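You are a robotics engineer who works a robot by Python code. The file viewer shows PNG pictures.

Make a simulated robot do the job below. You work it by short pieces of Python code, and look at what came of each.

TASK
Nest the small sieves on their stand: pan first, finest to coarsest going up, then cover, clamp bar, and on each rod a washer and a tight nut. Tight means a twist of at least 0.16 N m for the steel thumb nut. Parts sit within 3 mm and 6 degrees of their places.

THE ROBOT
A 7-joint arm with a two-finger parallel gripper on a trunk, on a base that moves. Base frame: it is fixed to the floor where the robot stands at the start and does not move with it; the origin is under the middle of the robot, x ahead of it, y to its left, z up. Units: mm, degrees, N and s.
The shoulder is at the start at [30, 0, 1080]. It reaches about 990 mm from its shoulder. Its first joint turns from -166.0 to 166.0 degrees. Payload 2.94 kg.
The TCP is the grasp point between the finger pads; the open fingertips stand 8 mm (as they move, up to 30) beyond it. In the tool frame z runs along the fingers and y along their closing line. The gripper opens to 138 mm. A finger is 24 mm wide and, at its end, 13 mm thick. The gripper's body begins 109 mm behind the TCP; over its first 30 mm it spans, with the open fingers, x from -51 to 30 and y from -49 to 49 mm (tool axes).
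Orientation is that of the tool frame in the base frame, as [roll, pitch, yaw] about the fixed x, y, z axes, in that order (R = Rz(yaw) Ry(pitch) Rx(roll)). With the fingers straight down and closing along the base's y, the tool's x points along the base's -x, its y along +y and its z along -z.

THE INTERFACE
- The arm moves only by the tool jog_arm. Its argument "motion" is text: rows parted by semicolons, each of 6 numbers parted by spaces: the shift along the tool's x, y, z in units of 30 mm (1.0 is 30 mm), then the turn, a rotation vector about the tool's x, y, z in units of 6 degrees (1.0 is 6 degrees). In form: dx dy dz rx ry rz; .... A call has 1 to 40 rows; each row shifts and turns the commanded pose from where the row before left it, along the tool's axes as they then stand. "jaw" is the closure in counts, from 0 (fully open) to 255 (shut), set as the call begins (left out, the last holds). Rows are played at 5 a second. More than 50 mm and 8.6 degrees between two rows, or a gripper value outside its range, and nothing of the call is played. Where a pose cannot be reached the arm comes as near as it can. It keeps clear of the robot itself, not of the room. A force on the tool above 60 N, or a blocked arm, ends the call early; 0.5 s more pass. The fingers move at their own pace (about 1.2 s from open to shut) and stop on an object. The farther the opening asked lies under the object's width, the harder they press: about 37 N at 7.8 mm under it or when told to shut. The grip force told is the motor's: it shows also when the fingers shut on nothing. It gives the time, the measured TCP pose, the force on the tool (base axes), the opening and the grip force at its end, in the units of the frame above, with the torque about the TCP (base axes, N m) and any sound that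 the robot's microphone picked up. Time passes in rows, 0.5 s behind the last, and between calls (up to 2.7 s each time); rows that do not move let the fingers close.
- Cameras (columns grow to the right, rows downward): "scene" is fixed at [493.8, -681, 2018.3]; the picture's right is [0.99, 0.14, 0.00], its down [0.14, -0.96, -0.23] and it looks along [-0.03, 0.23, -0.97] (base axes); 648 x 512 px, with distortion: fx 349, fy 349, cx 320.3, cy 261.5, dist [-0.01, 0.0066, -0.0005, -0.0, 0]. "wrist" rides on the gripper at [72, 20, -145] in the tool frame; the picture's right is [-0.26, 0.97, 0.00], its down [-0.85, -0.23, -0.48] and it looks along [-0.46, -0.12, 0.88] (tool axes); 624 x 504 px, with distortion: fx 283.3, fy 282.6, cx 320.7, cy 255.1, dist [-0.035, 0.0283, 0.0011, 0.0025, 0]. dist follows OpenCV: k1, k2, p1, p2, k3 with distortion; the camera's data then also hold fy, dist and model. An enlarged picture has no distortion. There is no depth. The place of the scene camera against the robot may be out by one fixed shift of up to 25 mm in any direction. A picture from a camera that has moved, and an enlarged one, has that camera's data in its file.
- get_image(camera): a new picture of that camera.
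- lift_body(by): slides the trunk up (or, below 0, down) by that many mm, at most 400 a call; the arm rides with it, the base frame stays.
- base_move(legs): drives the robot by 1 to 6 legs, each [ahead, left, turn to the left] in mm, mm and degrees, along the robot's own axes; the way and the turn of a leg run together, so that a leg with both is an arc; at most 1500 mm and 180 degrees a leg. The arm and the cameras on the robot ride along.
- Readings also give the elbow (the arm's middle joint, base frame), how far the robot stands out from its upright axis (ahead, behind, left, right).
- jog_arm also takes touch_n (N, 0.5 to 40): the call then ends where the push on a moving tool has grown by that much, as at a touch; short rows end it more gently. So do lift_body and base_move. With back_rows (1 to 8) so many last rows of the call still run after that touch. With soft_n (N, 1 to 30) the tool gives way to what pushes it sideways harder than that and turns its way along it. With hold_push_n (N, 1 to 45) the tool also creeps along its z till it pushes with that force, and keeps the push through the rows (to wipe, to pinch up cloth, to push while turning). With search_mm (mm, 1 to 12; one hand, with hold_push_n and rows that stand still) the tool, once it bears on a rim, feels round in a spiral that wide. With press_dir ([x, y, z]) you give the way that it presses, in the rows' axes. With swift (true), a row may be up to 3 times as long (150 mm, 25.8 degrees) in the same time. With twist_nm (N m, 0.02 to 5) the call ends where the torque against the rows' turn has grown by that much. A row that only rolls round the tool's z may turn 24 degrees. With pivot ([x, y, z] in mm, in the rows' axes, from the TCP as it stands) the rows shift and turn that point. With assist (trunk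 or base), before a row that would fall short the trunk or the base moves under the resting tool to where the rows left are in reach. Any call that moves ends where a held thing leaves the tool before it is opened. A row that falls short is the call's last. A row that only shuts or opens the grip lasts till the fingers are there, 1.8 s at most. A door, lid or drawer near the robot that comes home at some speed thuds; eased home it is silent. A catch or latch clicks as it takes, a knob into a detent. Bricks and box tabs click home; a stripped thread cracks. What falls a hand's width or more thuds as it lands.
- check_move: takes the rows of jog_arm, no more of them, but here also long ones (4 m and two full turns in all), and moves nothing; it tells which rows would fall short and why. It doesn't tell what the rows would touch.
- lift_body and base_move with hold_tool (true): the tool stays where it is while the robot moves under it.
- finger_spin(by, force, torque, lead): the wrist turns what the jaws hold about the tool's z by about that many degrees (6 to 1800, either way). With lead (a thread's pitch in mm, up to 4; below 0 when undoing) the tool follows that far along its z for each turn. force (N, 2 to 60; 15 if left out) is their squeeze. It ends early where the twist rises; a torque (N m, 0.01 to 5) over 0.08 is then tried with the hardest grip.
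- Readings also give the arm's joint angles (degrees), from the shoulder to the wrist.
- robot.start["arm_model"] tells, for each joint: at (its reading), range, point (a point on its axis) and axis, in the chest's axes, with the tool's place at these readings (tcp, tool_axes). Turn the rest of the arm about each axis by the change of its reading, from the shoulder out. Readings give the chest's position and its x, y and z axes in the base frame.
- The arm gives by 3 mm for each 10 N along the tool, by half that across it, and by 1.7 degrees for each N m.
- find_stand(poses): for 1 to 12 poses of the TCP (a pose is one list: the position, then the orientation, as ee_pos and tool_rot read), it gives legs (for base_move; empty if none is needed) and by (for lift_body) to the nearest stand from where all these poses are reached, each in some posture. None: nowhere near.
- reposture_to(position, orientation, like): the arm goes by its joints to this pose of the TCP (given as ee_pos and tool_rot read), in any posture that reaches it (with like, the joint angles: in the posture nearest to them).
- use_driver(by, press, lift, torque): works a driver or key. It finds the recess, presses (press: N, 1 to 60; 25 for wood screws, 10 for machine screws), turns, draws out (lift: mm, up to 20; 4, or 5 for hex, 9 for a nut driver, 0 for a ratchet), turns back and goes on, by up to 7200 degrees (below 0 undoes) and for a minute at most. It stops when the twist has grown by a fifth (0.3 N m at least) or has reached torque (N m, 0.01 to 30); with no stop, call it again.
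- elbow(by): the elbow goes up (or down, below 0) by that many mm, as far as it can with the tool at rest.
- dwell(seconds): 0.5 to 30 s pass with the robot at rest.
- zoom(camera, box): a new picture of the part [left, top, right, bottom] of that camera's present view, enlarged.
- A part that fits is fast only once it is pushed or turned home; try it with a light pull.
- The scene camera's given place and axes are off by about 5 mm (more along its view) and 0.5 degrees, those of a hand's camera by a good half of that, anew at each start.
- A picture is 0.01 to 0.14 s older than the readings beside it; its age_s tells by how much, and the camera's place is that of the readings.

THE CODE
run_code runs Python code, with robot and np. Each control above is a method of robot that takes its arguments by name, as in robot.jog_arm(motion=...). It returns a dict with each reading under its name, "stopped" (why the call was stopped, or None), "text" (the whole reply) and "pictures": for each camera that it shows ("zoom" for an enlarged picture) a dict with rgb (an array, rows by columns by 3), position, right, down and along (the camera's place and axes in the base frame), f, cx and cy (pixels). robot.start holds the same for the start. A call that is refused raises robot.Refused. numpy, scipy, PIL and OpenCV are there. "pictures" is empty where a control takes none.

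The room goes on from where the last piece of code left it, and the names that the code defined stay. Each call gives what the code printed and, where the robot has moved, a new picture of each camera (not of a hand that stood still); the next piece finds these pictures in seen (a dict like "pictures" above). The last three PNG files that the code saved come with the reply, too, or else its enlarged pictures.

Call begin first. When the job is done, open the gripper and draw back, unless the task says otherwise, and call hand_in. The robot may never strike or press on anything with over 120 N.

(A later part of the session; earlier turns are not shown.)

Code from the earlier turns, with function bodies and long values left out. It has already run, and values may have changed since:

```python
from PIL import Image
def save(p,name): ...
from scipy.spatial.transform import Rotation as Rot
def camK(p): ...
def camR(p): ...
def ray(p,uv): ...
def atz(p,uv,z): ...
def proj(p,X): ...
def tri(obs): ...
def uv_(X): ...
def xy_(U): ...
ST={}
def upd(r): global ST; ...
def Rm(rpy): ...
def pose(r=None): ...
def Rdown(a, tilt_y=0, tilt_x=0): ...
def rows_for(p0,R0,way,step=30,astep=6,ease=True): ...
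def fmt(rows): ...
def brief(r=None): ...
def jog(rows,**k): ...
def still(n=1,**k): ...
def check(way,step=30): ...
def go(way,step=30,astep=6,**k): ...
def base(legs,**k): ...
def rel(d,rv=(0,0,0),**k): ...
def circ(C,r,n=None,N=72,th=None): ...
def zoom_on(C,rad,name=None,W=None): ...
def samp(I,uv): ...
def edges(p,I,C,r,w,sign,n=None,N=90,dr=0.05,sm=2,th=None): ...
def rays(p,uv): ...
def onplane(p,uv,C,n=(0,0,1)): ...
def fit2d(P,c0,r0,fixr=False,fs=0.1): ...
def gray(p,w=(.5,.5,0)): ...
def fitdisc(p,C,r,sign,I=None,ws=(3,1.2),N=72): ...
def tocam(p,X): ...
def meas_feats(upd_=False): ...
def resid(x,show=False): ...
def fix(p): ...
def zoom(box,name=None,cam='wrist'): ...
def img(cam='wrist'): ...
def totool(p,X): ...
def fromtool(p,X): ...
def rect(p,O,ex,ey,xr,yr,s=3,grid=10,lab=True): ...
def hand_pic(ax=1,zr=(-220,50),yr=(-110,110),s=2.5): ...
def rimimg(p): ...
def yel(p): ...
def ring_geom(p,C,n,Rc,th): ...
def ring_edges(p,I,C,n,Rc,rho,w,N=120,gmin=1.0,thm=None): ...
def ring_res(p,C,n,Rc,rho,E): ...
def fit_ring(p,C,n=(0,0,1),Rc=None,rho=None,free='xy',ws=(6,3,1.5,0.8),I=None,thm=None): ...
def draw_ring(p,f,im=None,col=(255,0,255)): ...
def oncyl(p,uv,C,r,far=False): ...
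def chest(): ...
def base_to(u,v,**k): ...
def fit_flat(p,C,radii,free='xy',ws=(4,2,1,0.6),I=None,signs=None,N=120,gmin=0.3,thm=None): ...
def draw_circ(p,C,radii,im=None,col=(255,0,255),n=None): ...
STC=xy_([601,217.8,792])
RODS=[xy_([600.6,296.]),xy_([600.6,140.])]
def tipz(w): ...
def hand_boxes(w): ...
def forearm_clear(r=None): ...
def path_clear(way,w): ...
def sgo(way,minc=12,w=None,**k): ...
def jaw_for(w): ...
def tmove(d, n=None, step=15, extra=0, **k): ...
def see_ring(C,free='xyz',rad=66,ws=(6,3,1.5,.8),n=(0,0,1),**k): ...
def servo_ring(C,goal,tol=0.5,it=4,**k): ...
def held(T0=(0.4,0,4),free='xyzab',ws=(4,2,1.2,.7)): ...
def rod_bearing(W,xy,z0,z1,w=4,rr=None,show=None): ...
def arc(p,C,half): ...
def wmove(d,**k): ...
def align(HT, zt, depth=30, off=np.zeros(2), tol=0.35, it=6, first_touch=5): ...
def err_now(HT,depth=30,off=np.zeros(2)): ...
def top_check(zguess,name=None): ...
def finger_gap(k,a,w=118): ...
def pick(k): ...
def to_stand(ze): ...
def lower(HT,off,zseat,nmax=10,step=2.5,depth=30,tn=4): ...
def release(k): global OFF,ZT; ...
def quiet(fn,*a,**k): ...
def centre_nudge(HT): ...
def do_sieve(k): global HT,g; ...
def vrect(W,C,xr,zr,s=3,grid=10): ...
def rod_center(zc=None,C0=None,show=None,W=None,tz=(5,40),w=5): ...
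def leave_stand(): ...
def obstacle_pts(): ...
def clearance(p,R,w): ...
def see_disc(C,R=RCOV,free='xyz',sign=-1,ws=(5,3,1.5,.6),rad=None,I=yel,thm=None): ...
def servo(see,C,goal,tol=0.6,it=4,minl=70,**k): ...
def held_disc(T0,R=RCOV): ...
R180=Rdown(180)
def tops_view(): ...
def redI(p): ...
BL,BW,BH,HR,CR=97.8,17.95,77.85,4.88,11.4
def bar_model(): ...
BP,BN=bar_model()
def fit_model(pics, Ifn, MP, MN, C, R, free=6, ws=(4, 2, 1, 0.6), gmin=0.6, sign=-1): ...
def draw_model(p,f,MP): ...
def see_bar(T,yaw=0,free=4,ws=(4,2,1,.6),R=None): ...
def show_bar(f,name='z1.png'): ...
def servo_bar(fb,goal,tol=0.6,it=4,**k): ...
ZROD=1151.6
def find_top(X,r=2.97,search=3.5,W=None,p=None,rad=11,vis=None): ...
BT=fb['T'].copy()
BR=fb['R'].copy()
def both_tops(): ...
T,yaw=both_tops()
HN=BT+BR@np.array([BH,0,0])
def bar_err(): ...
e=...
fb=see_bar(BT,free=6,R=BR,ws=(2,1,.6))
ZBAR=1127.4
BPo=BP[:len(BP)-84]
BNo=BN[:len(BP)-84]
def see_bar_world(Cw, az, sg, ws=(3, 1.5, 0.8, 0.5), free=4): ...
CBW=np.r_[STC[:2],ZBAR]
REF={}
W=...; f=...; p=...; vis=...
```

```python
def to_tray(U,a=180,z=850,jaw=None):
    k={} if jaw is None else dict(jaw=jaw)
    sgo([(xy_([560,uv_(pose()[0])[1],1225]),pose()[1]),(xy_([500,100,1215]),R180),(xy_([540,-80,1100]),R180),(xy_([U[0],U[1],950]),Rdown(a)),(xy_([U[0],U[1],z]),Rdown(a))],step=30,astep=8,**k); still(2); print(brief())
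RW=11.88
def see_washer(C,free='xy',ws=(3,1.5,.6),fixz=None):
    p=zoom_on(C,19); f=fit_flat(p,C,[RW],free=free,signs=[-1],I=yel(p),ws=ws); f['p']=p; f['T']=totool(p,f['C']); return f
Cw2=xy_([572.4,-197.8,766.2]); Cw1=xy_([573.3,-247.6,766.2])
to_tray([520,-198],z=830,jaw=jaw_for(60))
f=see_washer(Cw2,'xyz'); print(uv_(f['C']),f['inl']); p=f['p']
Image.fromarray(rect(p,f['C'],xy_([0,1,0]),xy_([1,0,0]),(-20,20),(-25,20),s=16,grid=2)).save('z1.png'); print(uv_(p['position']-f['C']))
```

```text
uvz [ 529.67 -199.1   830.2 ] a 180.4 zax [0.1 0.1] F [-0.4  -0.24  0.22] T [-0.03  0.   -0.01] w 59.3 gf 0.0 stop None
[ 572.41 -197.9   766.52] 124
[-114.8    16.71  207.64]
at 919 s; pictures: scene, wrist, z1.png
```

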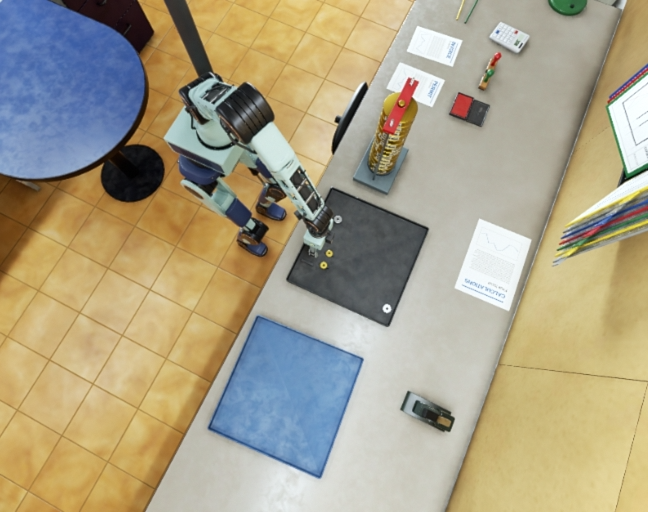

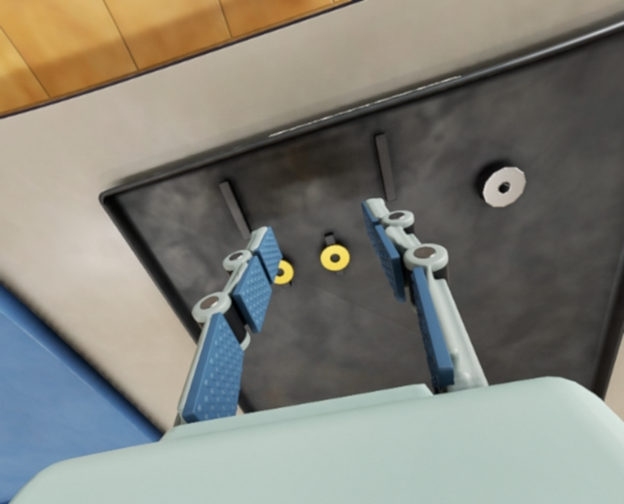

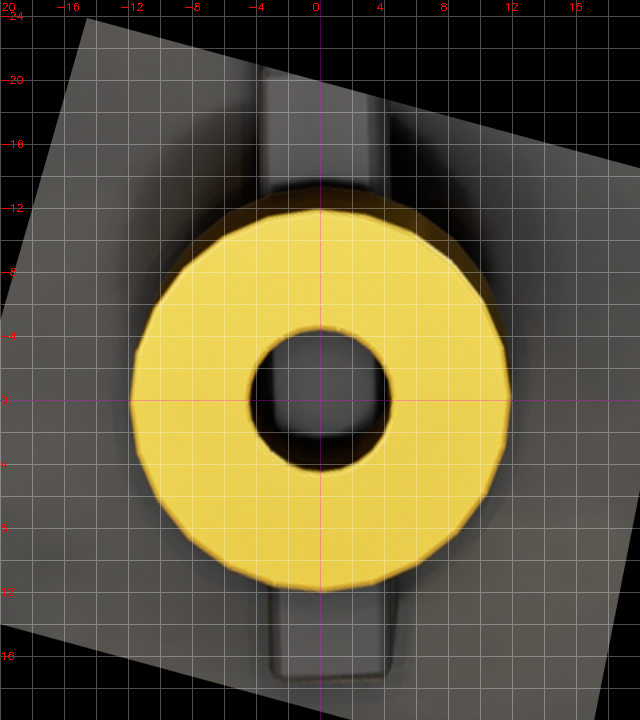

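```python
def washer_model():
    P=[];N=[]
    for r,sg,n in ((RW,1,72),(4.5,-1,36)):
        for t in np.linspace(0,2*np.pi,n,endpoint=False): P.append((r*np.cos(t),r*np.sin(t),0)); N.append((sg*np.cos(t),sg*np.sin(t),0))
    return np.array(P),np.array(N)
WP,WN=washer_model()
def held_washer(T0,free=4):
    W=img(); p=zoom_on(fromtool(W,T0),18,W=W); f=fit_model([p],yel,WP,WN,T0,np.eye(3),free=free,ws=(2,1,.5)); print('  washer in tool',f['T'],f['ang'][:2],f['inl'],'/',f['n']); return f
def pick_washer(C):
    sgo([(np.r_[C[:2],820],R180)],step=20,jaw=jaw_for(33)); still(3)
    sw=lambda C: see_washer(C,'xyz')
    f=servo(sw,C,np.array([0.4,-0.2,38]),tol=1.0,minl=70)
    f=servo(sw,f['C'],np.array([0.4,-0.2,24.8]),tol=0.6,it=6,minl=60,touch_n=3); print(brief())
    for j in (jaw_for(27),jaw_for(18.5)):
        r=still(3,jaw=j); print(j,brief())
    h=held_washer(f['T'])
    r=tmove([0,0,-20],step=5,extra=3); print(brief())
    h=held_washer(h['T']); h6=held_washer(h['T'],6); Image.fromarray(draw_model(h['pics'][0],h,WP)).save('z1.png'); return h
h=pick_washer(Cw2)
```

```text
in tool [-2.1   0.55 51.56] inl 124 uv [ 571.77 -198.    766.97]
  in tool [ 0.95 -0.03 38.78] inl 124 uv [ 571.98 -197.6   766.48]
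  in tool [ 0.94 -0.   38.8 ] inl 124 uv [ 571.99 -197.58  766.46]
  in tool [ 0.53 -1.13 26.65] inl 124 uv [ 572.13 -198.35  768.01]
  in tool [-0.63 -0.69 24.31] inl 124 uv [ 572.12 -197.74  767.53]
  in tool [ 0.96 -0.1  23.42] inl 124 uv [ 572.5  -197.42  767.29]
  in tool [-0.09  0.3  24.63] inl 124 uv [ 571.82 -197.41  765.59]
  in tool [-0.07  0.27 24.6 ] inl 124 uv [ 571.84 -197.4   765.5 ]
uvz [ 572.35 -198.27  791.1 ] a 179.8 zax [0.  0.1] F [-0.18  0.57  0.  ] T [ 0.   -0.01  0.  ] w 32.7 gf 0.0 stop None
205 uvz [ 571.01 -197.32  790.4 ] a 179.8 zax [0.  0.1] F [-0.01  0.12 -0.06] T [ 0.   -0.01 -0.01] w 26.8 gf 0.7 stop None
220 uvz [ 571.01 -197.32  790.3 ] a 179.8 zax [0.  0.1] F [-0.11 -0.45  0.12] T [ 0.02 -0.02 -0.02] w 24.2 gf 17.9 stop None
  washer in tool [-0.54 -0.22 24.6 ] [0. 0.] 101 / 109
uvz [ 571.59 -196.83  810.7 ] a 179.8 zax [-0.1  0.1] F [-0.46 -0.02 -0.09] T [0. 0. 0.] w 24.2 gf 17.6 stop None
  washer in tool [-0.58 -0.22 24.71] [0. 0.] 104 / 109
  washer in tool [-26.61  -6.36  86.66] [-3.62 -0.91] 28 / 28
at 929 s; pictures: scene, wrist, z1.png
```

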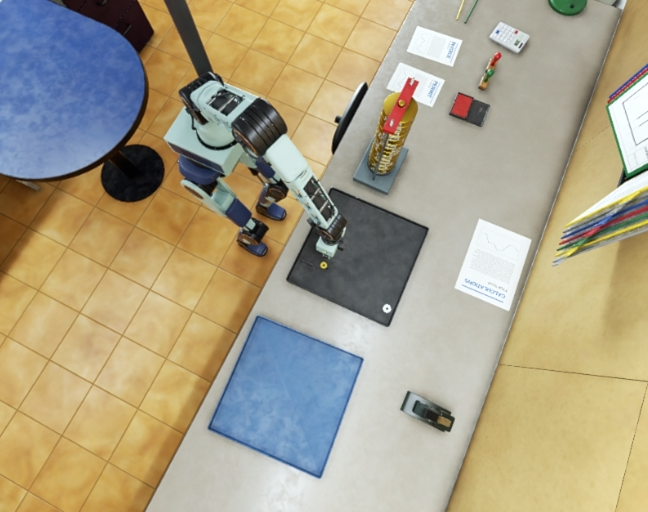

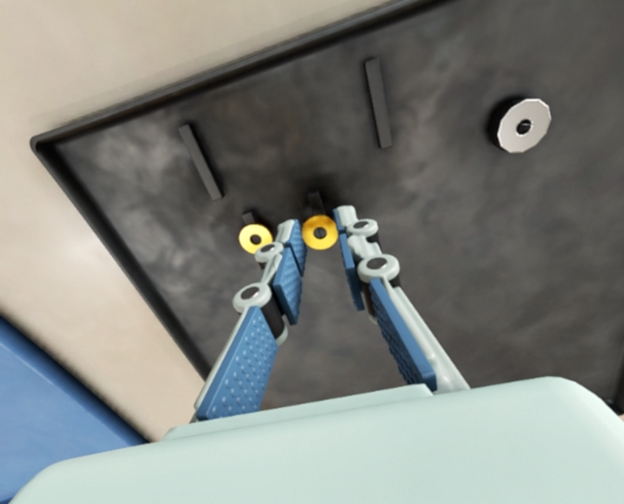

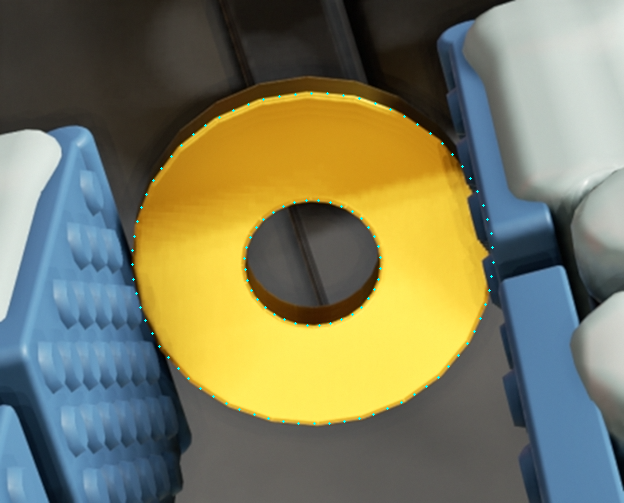

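```python
def to_rod(i,z=1200,a=180):
    p=uv_(pose()[0]); U=uv_(RODS[i])
    sgo([(xy_([p[0],p[1],900]),pose()[1]),(xy_([540,-80,1100]),R180),(xy_([510,80,1215]),R180),(xy_([560,U[1],1215]),Rdown(a)),(np.r_[RODS[i],z],Rdown(a))],step=30,astep=8); still(2); print(brief(),ST['joint angles'])
def rod_in_tool(sg):
    f=see_bar_world(CBW,89.9,sg); assert f['inl']>60,f['inl']
    return f['T']+f['R']@REF[sg],f
def rod_err(sg,HT,zb):
    # lateral error of the held hole (taken along the tool axis) and gap from the part's underside to the rod top
    T,f=rod_in_tool(sg); return T[:2]-HT[:2],T[2]-zb,f
def centre_on_rod(sg,HT,zb,gap,tol=0.3,it=8):
    for i in range(it):
        e,gp,f=rod_err(sg,HT,zb); print('  err',e,'gap %.1f'%gp,f['inl'])
        dz=gp-gap
        if abs(dz)<1.0: dz=0
        if np.linalg.norm(e)<tol and dz==0: break
        if i==it-1: break
        r=tmove([*(e*(0.9 if np.linalg.norm(e)>2 else 0.55)),dz*(1 if abs(dz)>3 else .7)],step=4,extra=1,touch_n=3); assert not r['stopped']
    return e,gp
HT=h['T'].copy()
to_rod(1); h=held_washer(HT)
e,gp=centre_on_rod(-1,HT,HT[2]+3,3.0)
W=img(); p=zoom_on(fromtool(W,HT),22,W=W); T,f=rod_in_tool(-1); Image.fromarray(draw_circ(p,fromtool(p,T),[2.97])).save('z1.png')
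```

```text
uvz [ 599.46  140.42 1200.7 ] a 180.3 zax [0.2 0. ] F [ 0.22 -0.49  0.25] T [0.01 0.01 0.  ] w 24.2 gf 17.9 stop None [-2.1, 26.7, 27.0, 72.4, -11.9, 83.5, 27.9]
  washer in tool [-0.61 -0.28 24.92] [0. 0.] 96 / 111
  err [-0.16  0.44] gap 20.8 103
Traceback (most recent call last):
  File "code65", line 22, in <module>
    e,gp=centre_on_rod(-1,HT,HT[2]+3,3.0)
         ~~~~~~~~~~~~~^^^^^^^^^^^^^^^^^^^
  File "code65", line 13, in centre_on_rod
    e,gp,f=rod_err(sg,HT,zb); print('  err',e,'gap %.1f'%gp,f['inl'])
           ~~~~~~~^^^^^^^^^^
  File "code65", line 10, in rod_err
    T,f=rod_in_tool(sg); return T[:2]-HT[:2],T[2]-zb,f
        ~~~~~~~~~~~^^^^
  File "code65", line 6, in rod_in_tool
    f=see_bar_world(CBW,89.9,sg); assert f['inl']>60,f['inl']
                                         ^^^^^^^^^^^
AssertionError: 55
at 937 s; pictures: scene, wrist, 2125_zoom.png, 2126_zoom.png, 2127_zoom.png
```

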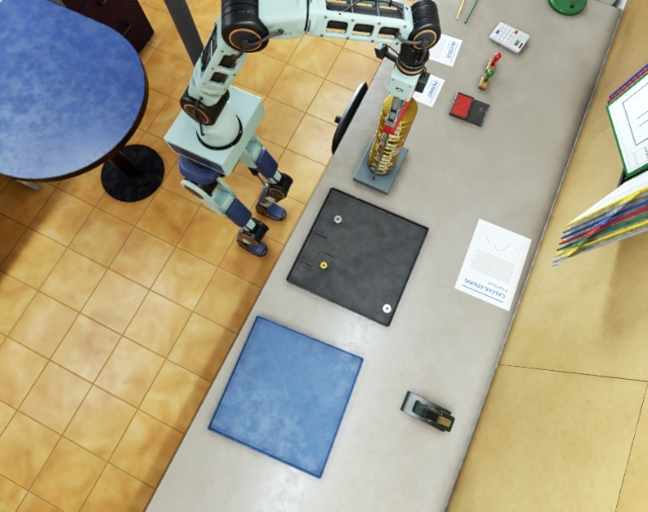

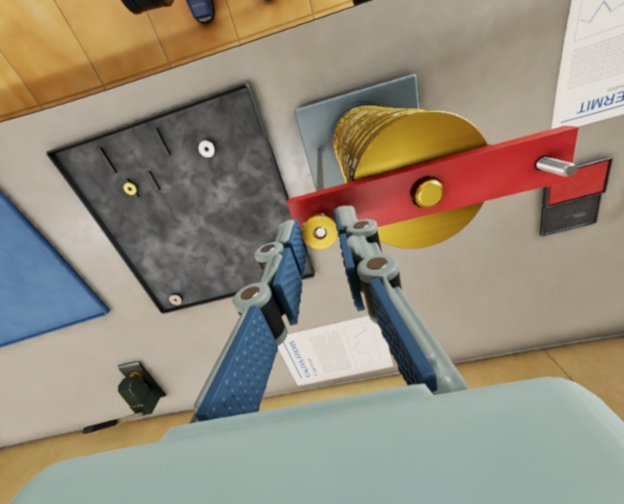

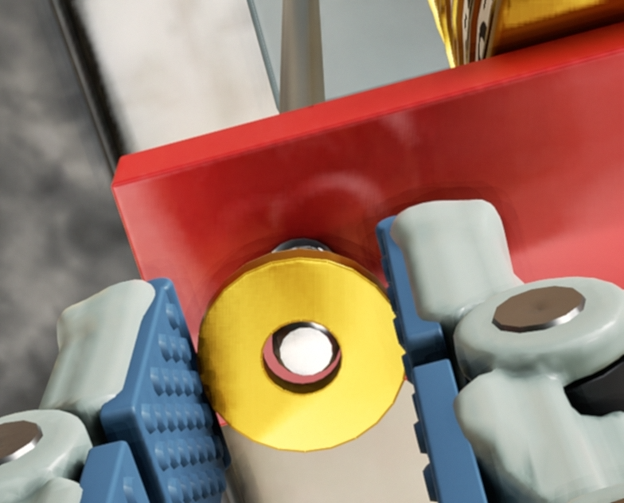

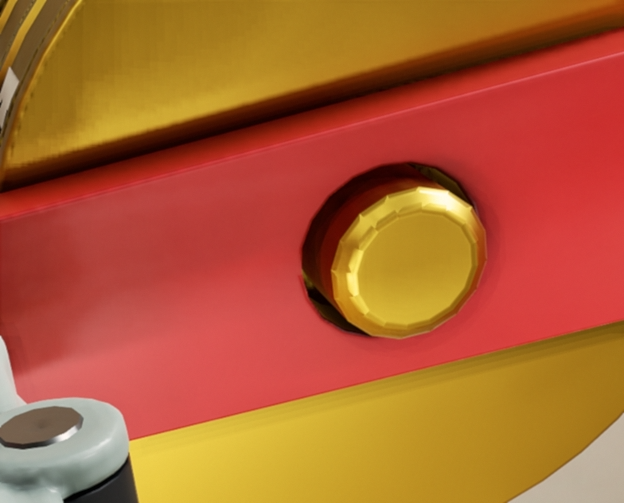

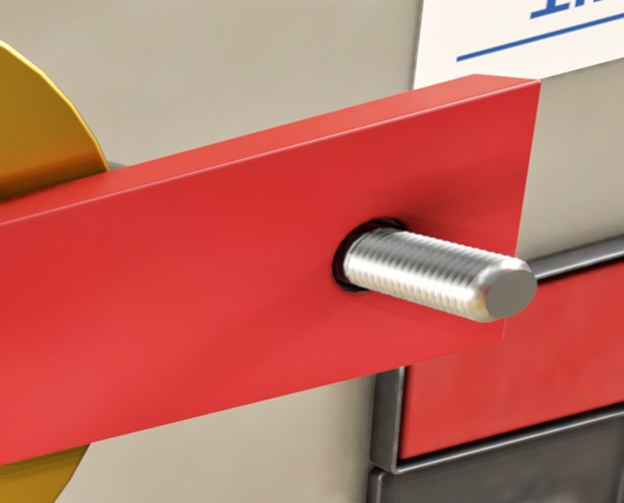

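```python
def tips_tool(i,vis=None,ztop=(ZROD,ZROD),search=2.5):
    W=img(); o=[find_top(np.r_[RODS[j],ztop[j]],W=W,vis=vis,search=search if j==i else 3.5) for j in (0,1)]
    T=[totool(p,C) for C,p,s_ in o]; cam=totool(W,W['position']); k=155.7/np.linalg.norm(T[0]-T[1])
    return cam+(T[i]-cam)*k,T[i],[round(x[2],1) for x in o]
vis=[]; print(tips_tool(1,vis),HT,brief()); Image.fromarray(np.hstack(vis)).save('z1.png')
```

```text
(array([-1.28,  0.04, 27.84]), array([-1.68, -0.07, 28.8 ]), [3.4, 6.7]) [-0.58 -0.22 24.71] uvz [ 599.49  140.01 1180.9 ] a 180.3 zax [0.2 0. ] F [-0.74  1.03  0.  ] T [-0.03  0.02 -0.01] w 24.2 gf 17.8 stop None
at 937 s; pictures: z1.png
```

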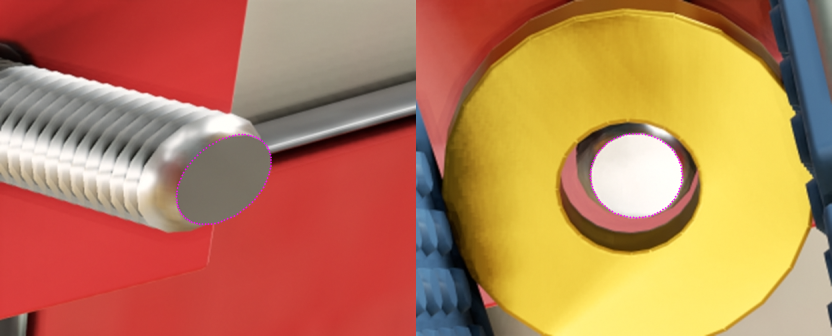

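```python
def slide_down(i,HT,T,nmax=16,tn=3,ztop=(ZROD,ZROD)):
    for k in range(nmax):
        e=T[:2]-HT[:2]; c=np.clip(e*0.55,-.6,.6) if np.linalg.norm(e)>0.25 else np.zeros(2)
        dz=1.3 if T[2]>HT[2]-1 else 2.8
        r=tmove([*c,dz],n=2 if dz<2 else 3,touch_n=tn); Ta,Tb,sc=tips_tool(i,ztop=ztop); T=(Ta+Tb)/2
        print('tip',T,'err',T[:2]-HT[:2],sc,'z %.1f'%r['ee_pos'][2],'F',uv_(r['ft_force']),'TOUCH' if r['stopped'] else '')
        if r['stopped']: break
    return T
Ta,Tb,sc=tips_tool(1); T=slide_down(1,HT,(Ta+Tb)/2)
h=held_washer(HT); save(h['pics'][0],'z1.png')
```

```text
tip [-0.84 -0.42 28.04] err [-0.26 -0.2 ] [3.4, 7.0] z 1179.3 F [0.04 0.22 0.6 ] 
tip [-1.49  0.12 27.43] err [-0.91  0.34] [3.5, 7.1] z 1179.2 F [ 0.42  0.34 -0.3 ] 
tip [-1.4   0.06 25.18] err [-0.82  0.28] [3.5, 8.9] z 1178.2 F [ 0.3  -0.64  0.7 ] 
tip [-0.41 -0.43 24.3 ] err [ 0.17 -0.21] [3.6, 8.0] z 1176.7 F [ 0.04  0.22 -0.1 ] 
tip [-0.25 -0.33 23.95] err [ 0.33 -0.11] [3.6, 7.9] z 1175.8 F [-2.4  -0.02 -0.1 ] 
tip [ 0.07 -0.21 20.73] err [0.65 0.01] [3.6, 8.2] z 1173.2 F [-1.62 -0.51 -0.3 ] 
tip [-0.06 -0.28 18.85] err [ 0.52 -0.06] [3.5, 7.5] z 1171.7 F [ 0.33 -1.05  0.1 ] 
tip [-0.38  0.26 15.25] err [0.19 0.48] [3.5, 6.6] z 1168.7 F [-0.43  0.7   0.3 ] 
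tip [-0.91  0.38 13.21] err [-0.33  0.59] [3.5, 6.9] z 1164.7 F [-0.18  0.26  0.5 ] 
tip [-0.96 -0.17 11.37] err [-0.39  0.05] [3.4, 7.2] z 1163.7 F [-0.59  0.55 -0.2 ] 
tip [-0.24 -0.57  7.99] err [ 0.33 -0.35] [3.6, 7.0] z 1158.9 F [-0.99 -0.52  0.7 ] 
tip [-0.24 -0.64  5.06] err [ 0.34 -0.42] [3.4, 7.3] z 1156.5 F [-0.41  0.29  0.2 ] 
tip [-1.11 -0.24  4.28] err [-0.53 -0.02] [3.4, 7.2] z 1155.8 F [-0.41 -0.02  1.4 ] TOUCH
  washer in tool [-0.62 -0.23 24.89] [0. 0.] 84 / 97
at 947 s; pictures: scene, wrist, z1.png
```

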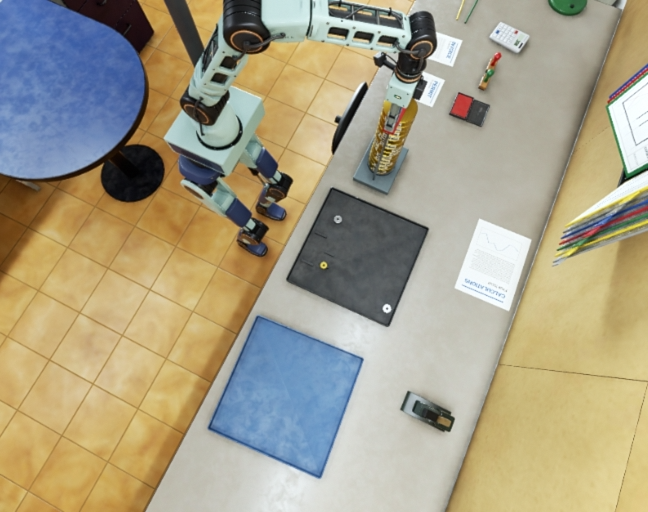

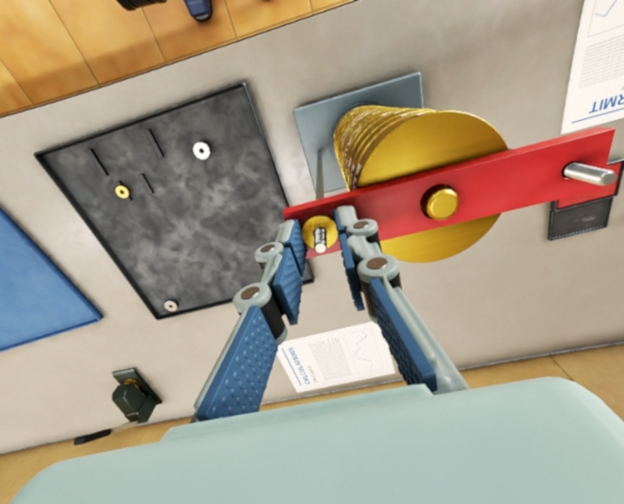

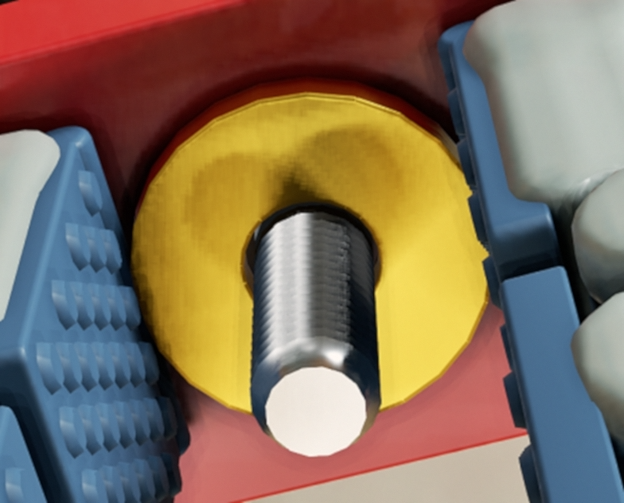

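```python
r=tmove([0,0,-1.2],extra=1); r=still(3,jaw=jaw_for(33)); r=tmove([0,0,-55],step=8,extra=2,touch_n=4); print(brief())
zoom_on(np.r_[RODS[1],1135],30,'z2.png')
r=upd(robot.lift_body(by=50)); print(chest(),brief())
to_tray([570,-247],z=850)
h=pick_washer(Cw1)
```

```text
uvz [ 601.56  140.76 1212.8 ] a 180.3 zax [0.1 0. ] F [ 0.4  -0.37  0.41] T [0.01 0.03 0.01] w 33.0 gf 0.0 stop None
[  68.35  -44.59 1220.1 ] uvz [ 601.99  141.73 1261.8 ] a 180.3 zax [0.1 0. ] F [ 0.02 -0.41  0.  ] T [-0.    0.01 -0.05] w 33.0 gf 0.0 stop None
uvz [ 569.93 -246.99  848.6 ] a 179.9 zax [-0.1 -0.1] F [-0.04 -0.07 -0.19] T [0.01 0.   0.  ] w 33.0 gf 0.0 stop None
  in tool [-0.41  1.32 54.01] inl 124 uv [ 573.21 -248.65  767.2 ]
  in tool [-1.   -0.87 38.  ] inl 124 uv [ 574.19 -247.56  767.11]
  in tool [ 0.57 -0.02 37.94] inl 124 uv [ 573.64 -247.25  767.03]
  in tool [ 0.58  0.01 38.01] inl 124 uv [ 573.64 -247.22  766.96]
  in tool [ 0.97 -0.37 24.13] inl 124 uv [ 572.66 -247.71  767.04]
uvz [ 573.96 -246.47  790.8 ] a 179.9 zax [-0.1 -0.1] F [0.51 0.05 0.4 ] T [-0.02 -0.02 -0.01] w 33.0 gf 0.1 stop None
205 uvz [ 573.55 -246.49  790.8 ] a 179.9 zax [-0.1 -0.1] F [-0.01 -0.14 -0.06] T [-0.03  0.01  0.  ] w 27.2 gf 0.3 stop None
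220 uvz [ 573.55 -246.49  790.7 ] a 179.9 zax [-0.1 -0.1] F [-0.19 -0.03 -0.03] T [ 0.02 -0.    0.  ] w 23.8 gf 18.0 stop None
  washer in tool [ 0.33 -0.2  24.35] [0. 0.] 100 / 108
uvz [ 573.8  -246.31  810.6 ] a 179.9 zax [-0.1 -0.1] F [0.06 0.1  0.12] T [ 0.03  0.02 -0.02] w 23.8 gf 18.0 stop None
  washer in tool [ 0.28 -0.22 24.54] [0. 0.] 101 / 108
  washer in tool [-21.61  -5.77  74.43] [-22.37  12.91] 22 / 22
at 967 s; pictures: scene, wrist, z2.png, z1.png
```

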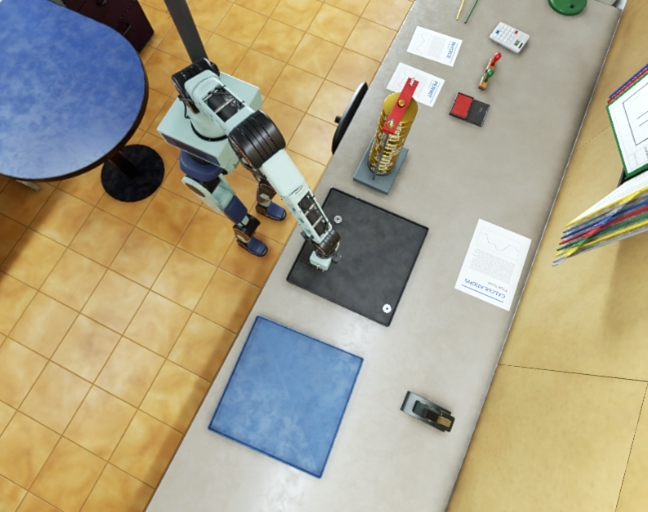

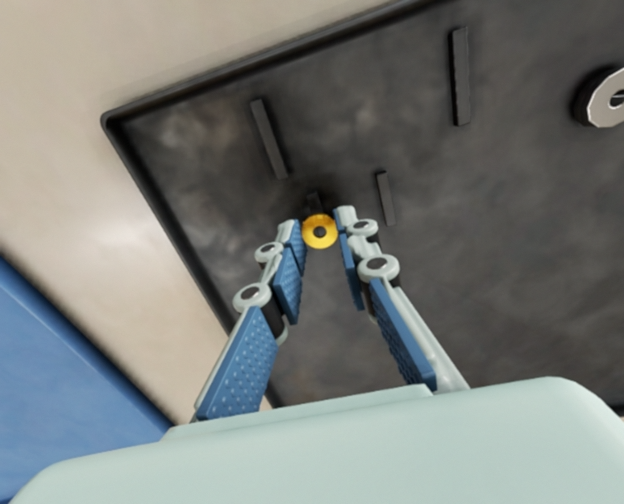

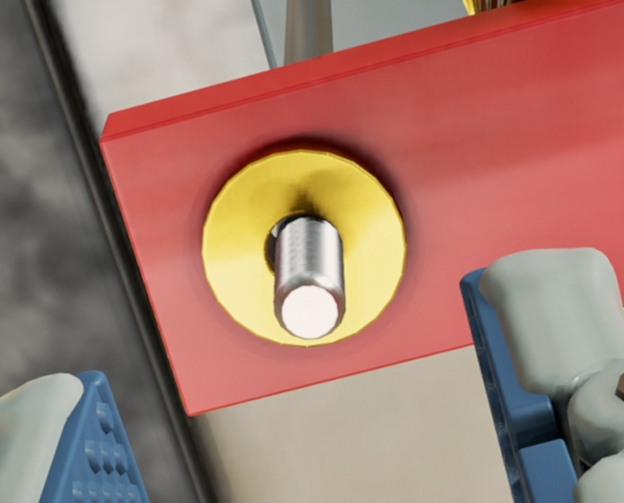

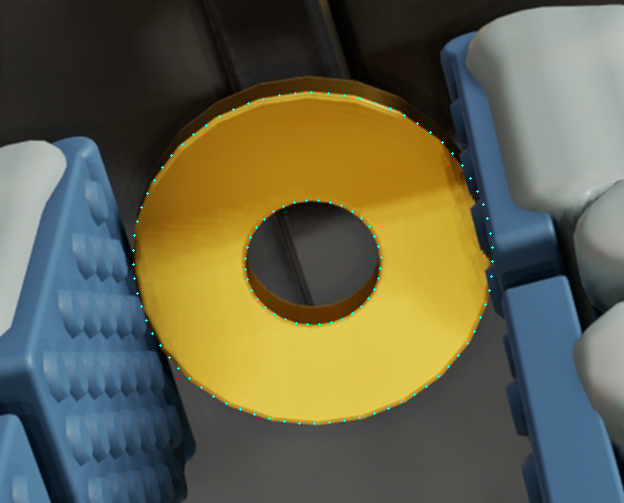

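```python
HT=h['T'].copy()
to_rod(0,z=1198); h=held_washer(HT)
e,gp,f=rod_err(1,HT,HT[2]+3); print(e,gp,f['inl'])
r=tmove([*e*0.8,gp-3.0],step=3,extra=1,touch_n=3); print(brief())
vis=[]; Ta,Tb,sc=tips_tool(0,vis); print(Ta,Tb,sc,HT); Image.fromarray(np.hstack(vis)).save('z1.png')
```

```text
uvz [ 597.59  295.06 1203.6 ] a 180.3 zax [0.2 0.3] F [-0.07  0.32 -0.01] T [-0.04  0.03 -0.01] w 23.8 gf 17.5 stop None [-20.1, 40.5, 27.1, 58.0, -17.3, 84.7, 43.0]
  washer in tool [ 0.13 -0.27 25.05] [0. 0.] 83 / 109
[-3.59  1.42] 24.92169379815991 108
uvz [ 599.52  294.92 1179.1 ] a 180.3 zax [0.2 0.4] F [-0.53  0.36  1.6 ] T [ 0.07 -0.01  0.02] w 23.8 gf 17.4 stop None
[-0.07  1.11 27.82] [-0.4   1.03 28.6 ] [5.9, 6.0] [ 0.28 -0.22 24.54]
at 977 s; pictures: scene, wrist, z1.png
```

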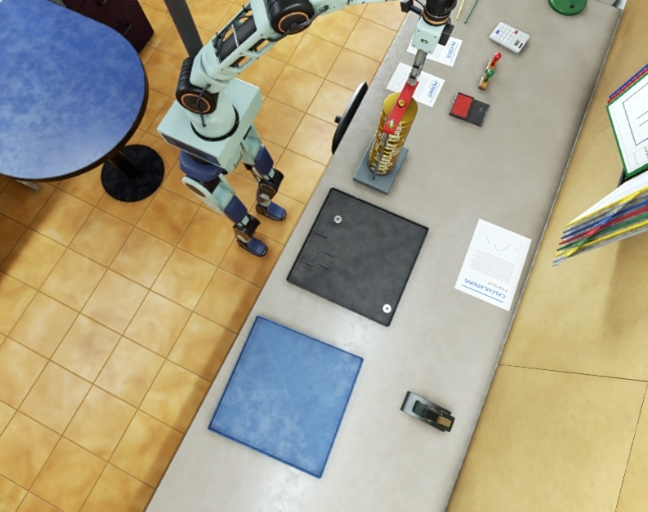

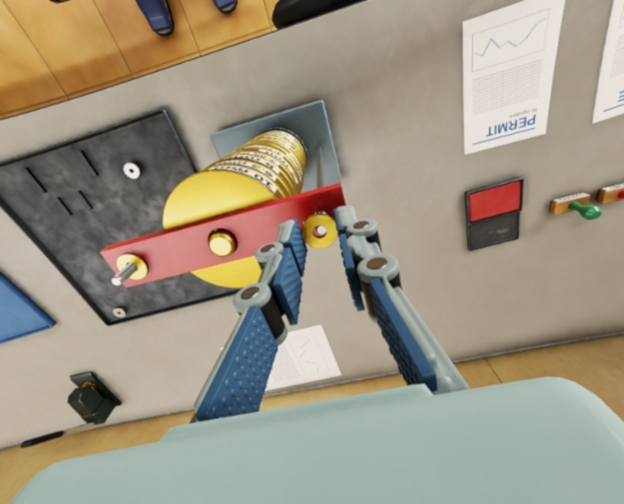

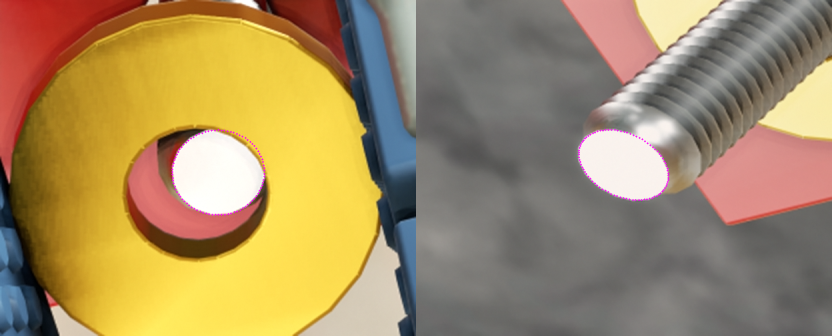

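```python
r=tmove([0,0,-2.5],extra=1); h=held_washer(HT)
def centre_tip(i,HT,tol=0.35,it=6,ztop=(ZROD,ZROD)):
    for k in range(it):
        Ta,Tb,sc=tips_tool(i,ztop=ztop); T=(Ta+Tb)/2; e=T[:2]-HT[:2]; print('  tip',T,'err',e,sc,uv_(ST['ft_force']))
        if np.linalg.norm(e)<tol or k==it-1: break
        tmove([*e*0.55,0],extra=1)
    return T
T=centre_tip(0,HT)
T=slide_down(0,HT,T)
h=held_washer(HT); save(h['pics'][0],'z1.png')
```

```text
washer in tool [ 0.15 -0.28 24.98] [0. 0.] 89 / 107
  tip [ 0.18  2.26 29.19] err [-0.1   2.48] [2.6, 6.2] [ 0.35  0.21 -0.4 ]
  tip [ 1.03 -0.07 29.64] err [0.75 0.15] [3.0, 6.0] [ 0.05 -0.51 -0.2 ]
  tip [ 0.98  0.09 29.4 ] err [0.7 0.3] [3.2, 6.2] [0.8  0.46 0.4 ]
  tip [ 0.93  0.1  29.42] err [0.65 0.32] [3.2, 6.3] [0.51 0.37 0.1 ]
  tip [-0.72 -0.46 30.73] err [-1.   -0.25] [5.5, 6.2] [ 0.27  0.82 -0.4 ]
  tip [-0.52 -0.45 30.66] err [-0.8  -0.24] [5.4, 6.0] [ 0.38 -0.2  -0.8 ]
tip [ 0.02 -0.32 27.78] err [-0.27 -0.1 ] [6.4, 6.2] z 1180.0 F [-0.27  0.54  0.1 ] 
tip [ 0.6  -0.62 27.73] err [ 0.32 -0.4 ] [6.5, 6.1] z 1178.8 F [ 0.24 -0.76  1.1 ] 
tip [ 0.71 -0.55 25.86] err [ 0.43 -0.33] [7.4, 6.2] z 1177.4 F [-1.2   0.15 -0.5 ] 
tip [ 0.62 -0.56 25.14] err [ 0.34 -0.34] [7.8, 6.1] z 1176.7 F [-0.05  0.51  0.3 ] 
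tip [ 0.32 -0.95 23.42] err [ 0.04 -0.74] [8.0, 6.1] z 1173.7 F [-0.15  0.48  0.1 ] 
tip [-0.15  0.44 21.2 ] err [-0.43  0.66] [7.5, 6.0] z 1172.8 F [0.16 0.15 0.1 ] 
tip [ 0.55 -0.26 17.84] err [ 0.27 -0.04] [7.1, 6.1] z 1169.0 F [ 0.29  0.09 -0.8 ] 
tip [-0.18  0.39 13.28] err [-0.46  0.61] [7.0, 6.0] z 1166.3 F [ 0.4  -0.61 -0.6 ] 
tip [-0.08  0.34 12.74] err [-0.37  0.56] [6.6, 6.2] z 1165.0 F [-0.18  0.26 -0.8 ] 
tip [ 0.67 -0.34  9.88] err [ 0.39 -0.13] [6.5, 6.1] z 1161.6 F [-1.86 -1.1   1.  ] 
tip [ 0.67 -0.18  7.  ] err [0.39 0.03] [6.7, 6.2] z 1158.4 F [-0.03 -1.26 -0.4 ] 
tip [ 0.21 -0.93  4.97] err [-0.07 -0.72] [6.8, 6.3] z 1156.5 F [-0.22  0.04  0.5 ] 
tip [-0.07 -1.    4.61] err [-0.35 -0.78] [6.9, 6.4] z 1156.2 F [-1.23  0.25  0.5 ] TOUCH
  washer in tool [ 0.3  -0.27 24.67] [0. 0.] 75 / 95
at 991 s; pictures: scene, wrist, z1.png
```

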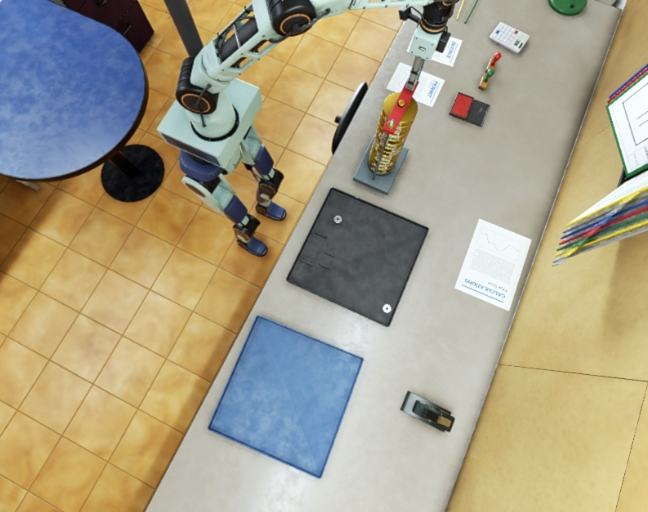

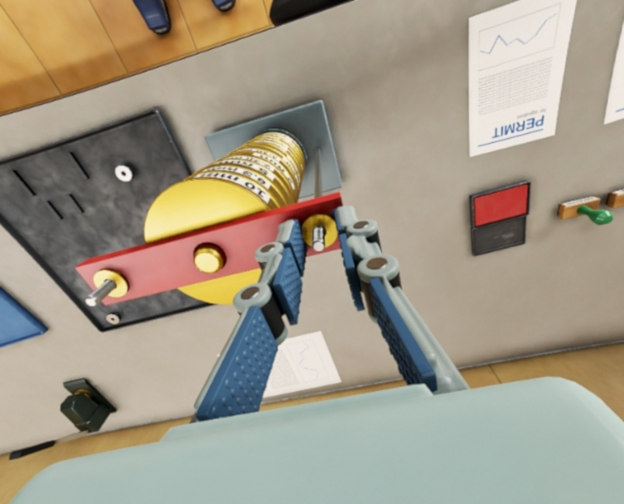

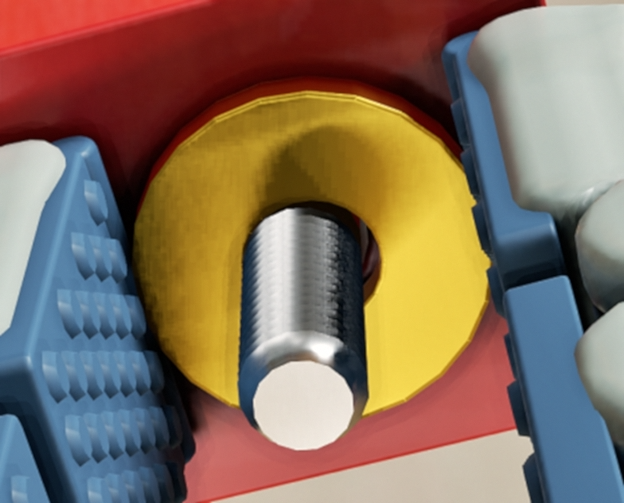

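```python
r=tmove([0,-0.3,-1.2],extra=1); r=still(3,jaw=jaw_for(33)); r=tmove([0,0,-55],step=8,extra=2,touch_n=4); print(brief())
zoom_on(np.r_[RODS[0],1135],30,'z2.png')
Cn1=xy_([545.2,-63.7,770.2])
to_tray([490,-70],z=830,jaw=jaw_for(70))
p=zoom_on(Cn1-[0,0,4],26); NV=p; print(uv_(p['position']-Cn1))
Image.fromarray(rect(p,Cn1,xy_([0,1,0]),xy_([1,0,0]),(-22,22),(-28,20),s=14,grid=2)).save('z1.png')
```

```text
uvz [ 598.92  296.52 1213.7 ] a 180.3 zax [0.2 0.3] F [ 0.01  0.35 -0.18] T [-0.06  0.01  0.01] w 33.0 gf 0.1 stop None
uvz [488.68 -69.84 827.2 ] a 179.8 zax [-0.  -0.1] F [ 0.04  0.2  -0.03] T [-0.04 -0.01  0.04] w 70.0 gf 0.0 stop None
[-130.34   13.32  201.36]
at 1003 s; pictures: scene, wrist, z2.png, z1.png
```

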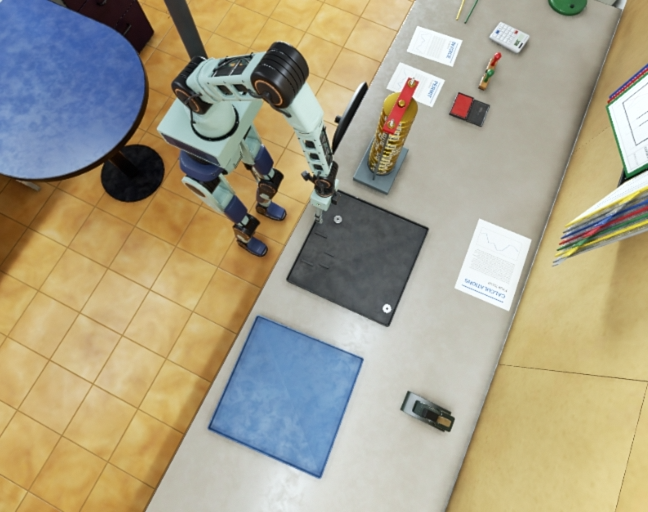

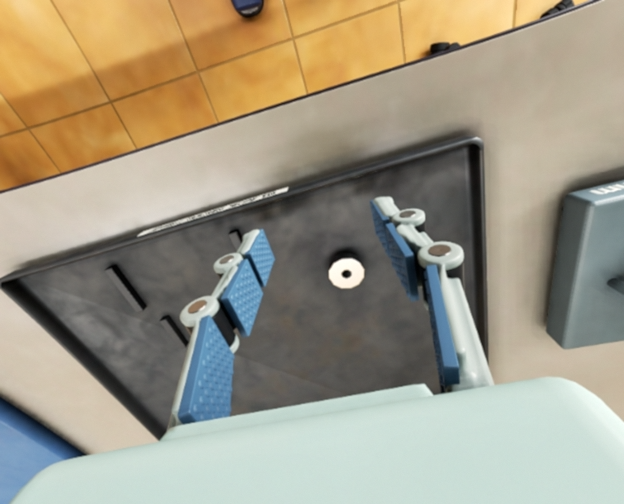

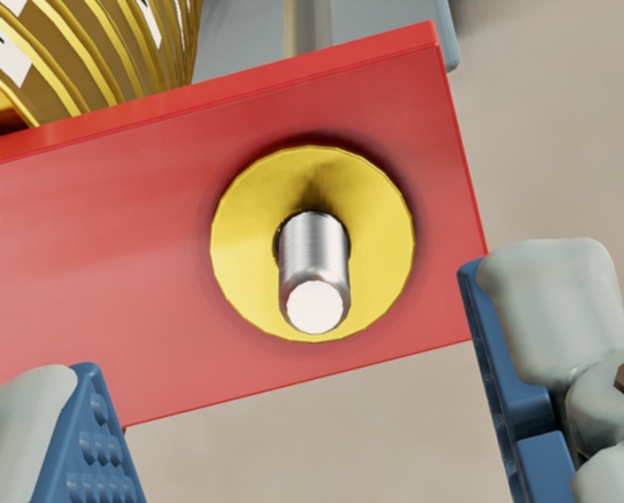

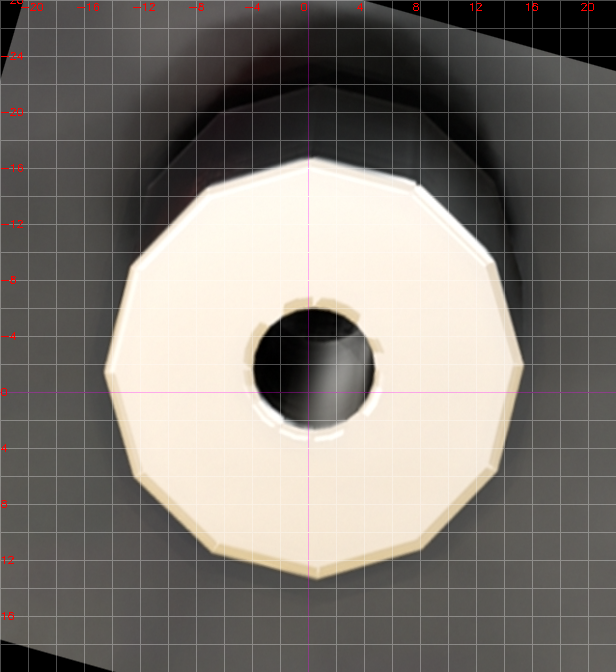

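```python
sgo([(xy_([560,-130,860]),Rdown(260)),(xy_([555,-120,830]),Rdown(270,tilt_y=-48))],step=20,astep=6); still(2); print(brief(),ST['joint angles'])
W=img(); im,p=vrect(W,Cn1,(-24,24),(745,782),s=14,grid=2); Image.fromarray(im).save('z1.png'); print(uv_(p['position']-Cn1))
```

```text
uvz [ 555.26 -119.17  831.3 ] a 269.9 zax [ 0.07 42.58] F [ 0.05  0.51 -0.29] T [ 0.04 -0.01  0.01] w 70.0 gf 0.0 stop None [67.2, 88.5, 55.2, 84.1, -25.8, 57.5, -109.1]
[  -9.15 -212.79  105.54]
at 1009 s; pictures: scene, wrist, z1.png
```

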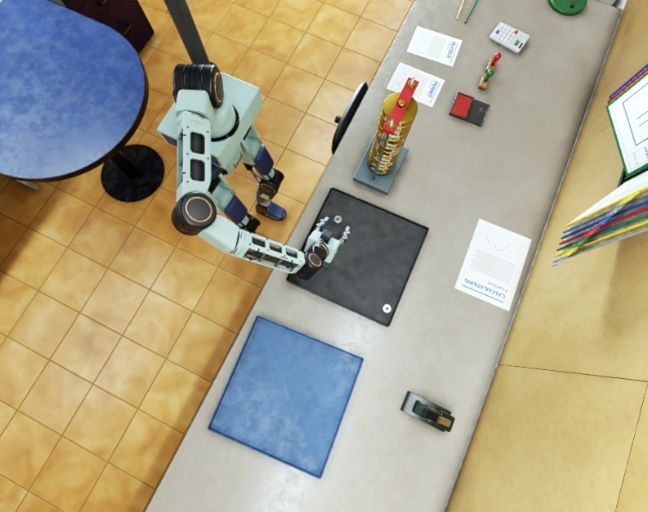

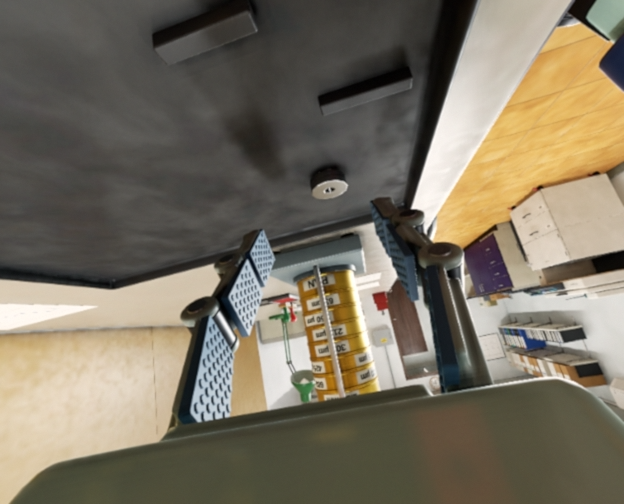

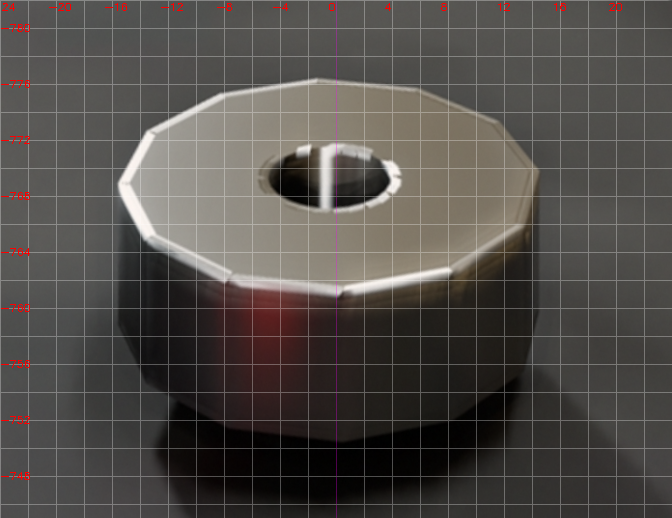

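```python
def nut_model():
    P=[];N=[]
    for k in range(12):
        t=np.radians(30*k); n=np.array([np.cos(t),np.sin(t),0]); tt=np.array([-n[1],n[0],0])
        for s_ in np.linspace(-3,3,5): P.append(n*14.45+tt*s_); N.append(n)
    for t in np.linspace(0,2*np.pi,36,endpoint=False): P.append((4.35*np.cos(t),4.35*np.sin(t),0)); N.append((-np.cos(t),-np.sin(t),0))
    return np.array(P),np.array(N)
NP,NN=nut_model()
grayI=lambda p: gray(p,(.33,.33,.33))
def see_nut(T0,yaws=(0,),ws=(2.5,1.2,.6),free=4,sign=-1):
    W=img(); p=zoom_on(fromtool(W,T0),21,W=W)
    fs=[fit_model([p],grayI,NP,NN,T0,Rot.from_euler('z',y,degrees=True).as_matrix(),free=free,ws=ws,sign=sign,gmin=0.4) for y in yaws]; f=max(fs,key=lambda f:f['inl'])
    f['yaw']=(f['ang'][2]+15)%30-15; f['C']=fromtool(p,f['T']); print('  nut in tool',f['T'],'yaw %.1f'%f['yaw'],f['inl'],'/',f['n'],'uv',uv_(f['C'])); return f
def show_nut(f,name='z1.png'): Image.fromarray(draw_model(f['pics'][0],f,NP)).save(name)
def grab_nut(f):
    for goal,tol,k in [(np.array([0.3,-0.2,38]),1.2,{}),(np.array([0.3,-0.2,20.3]),0.45,dict(touch_n=3))]:
        for i in range(8):
            e=f['T']-goal
            if np.linalg.norm(e[:2])<tol and abs(e[2])<1.0: break
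            if abs(e[2])<0.8: e[2]=0
            if np.linalg.norm(e)<3: e=e*0.6
            r=tmove(e,step=8,extra=1,**k); assert not r['stopped']
            f=see_nut(f['T']-e,yaws=(f['yaw'],)); assert f['inl']>45
    for j in (jaw_for(32),jaw_for(26),jaw_for(20)):
        r=still(3,jaw=j); print(j,brief())
    f=see_nut(f['T'],yaws=(0,f['yaw']))
    r=tmove([0,0,-20],step=5,extra=3); print(brief())
    f=see_nut(f['T'],yaws=(0,)); show_nut(f); return f
Cn1=xy_([544,-63.4,769.8])
sgo([(xy_([560,-130,860]),Rdown(260)),(np.r_[Cn1[:2],830],Rdown(196.1))],step=20,astep=6,jaw=jaw_for(41)); still(3); print(brief(),ST['joint angles'])
fn=see_nut(totool(img(),Cn1),yaws=(0,-8,8),ws=(4,2.5,1.2,.6)); assert fn['inl']>55 and abs(fn['yaw'])<2.5
fn=grab_nut(fn)
```

```text
uvz [543.35 -65.48 831.  ] a 196.5 zax [-0.25  0.13] F [-0.16 -0.17 -0.18] T [-0.02 -0.05  0.05] w 41.4 gf 0.0 stop None [12.4, 50.9, 11.0, 110.4, -24.0, 20.9, 1.0]
  nut in tool [-1.95  1.36 61.47] yaw 0.5 100 / 100 uv [544.43 -64.25 771.46]
  nut in tool [ 1.92 -0.35 37.45] yaw 0.4 100 / 100 uv [544.3  -63.67 770.89]
  nut in tool [ 0.81 -0.09 37.37] yaw 0.5 100 / 100 uv [545.15 -64.24 770.63]
  nut in tool [-0.24  0.79 20.7 ] yaw 0.8 99 / 100 uv [544.98 -63.38 770.32]
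  nut in tool [ 0.57 -0.35 21.03] yaw 0.7 100 / 100 uv [543.92 -64.19 771.09]
196 uvz [545.02 -62.76 791.4 ] a 196.5 zax [-0.25  0.13] F [-0.07  0.16 -0.09] T [ 0.03 -0.01 -0.02] w 32.1 gf 0.1 stop None
207 uvz [545.02 -62.76 791.4 ] a 196.5 zax [-0.22  0.04] F [ 0.   -0.31  0.07] T [ 0.01 -0.03  0.03] w 28.9 gf 10.9 stop None
218 uvz [545.02 -62.76 791.4 ] a 196.5 zax [-0.22  0.04] F [-0.19 -0.06  0.07] T [-0.    0.01  0.02] w 28.9 gf 35.2 stop None
  nut in tool [ 0.54 -0.2  20.99] yaw 0.8 84 / 99 uv [543.92 -64.06 771.04]
uvz [544.31 -63.51 809.8 ] a 196.5 zax [-0.25  0.13] F [ 0.07  0.16 -0.29] T [-0.04  0.02  0.  ] w 28.9 gf 35.0 stop None
  nut in tool [ 0.57 -0.19 20.93] yaw 0.7 86 / 100 uv [544.44 -63.54 788.66]
at 1022 s; pictures: scene, wrist, z1.png
```

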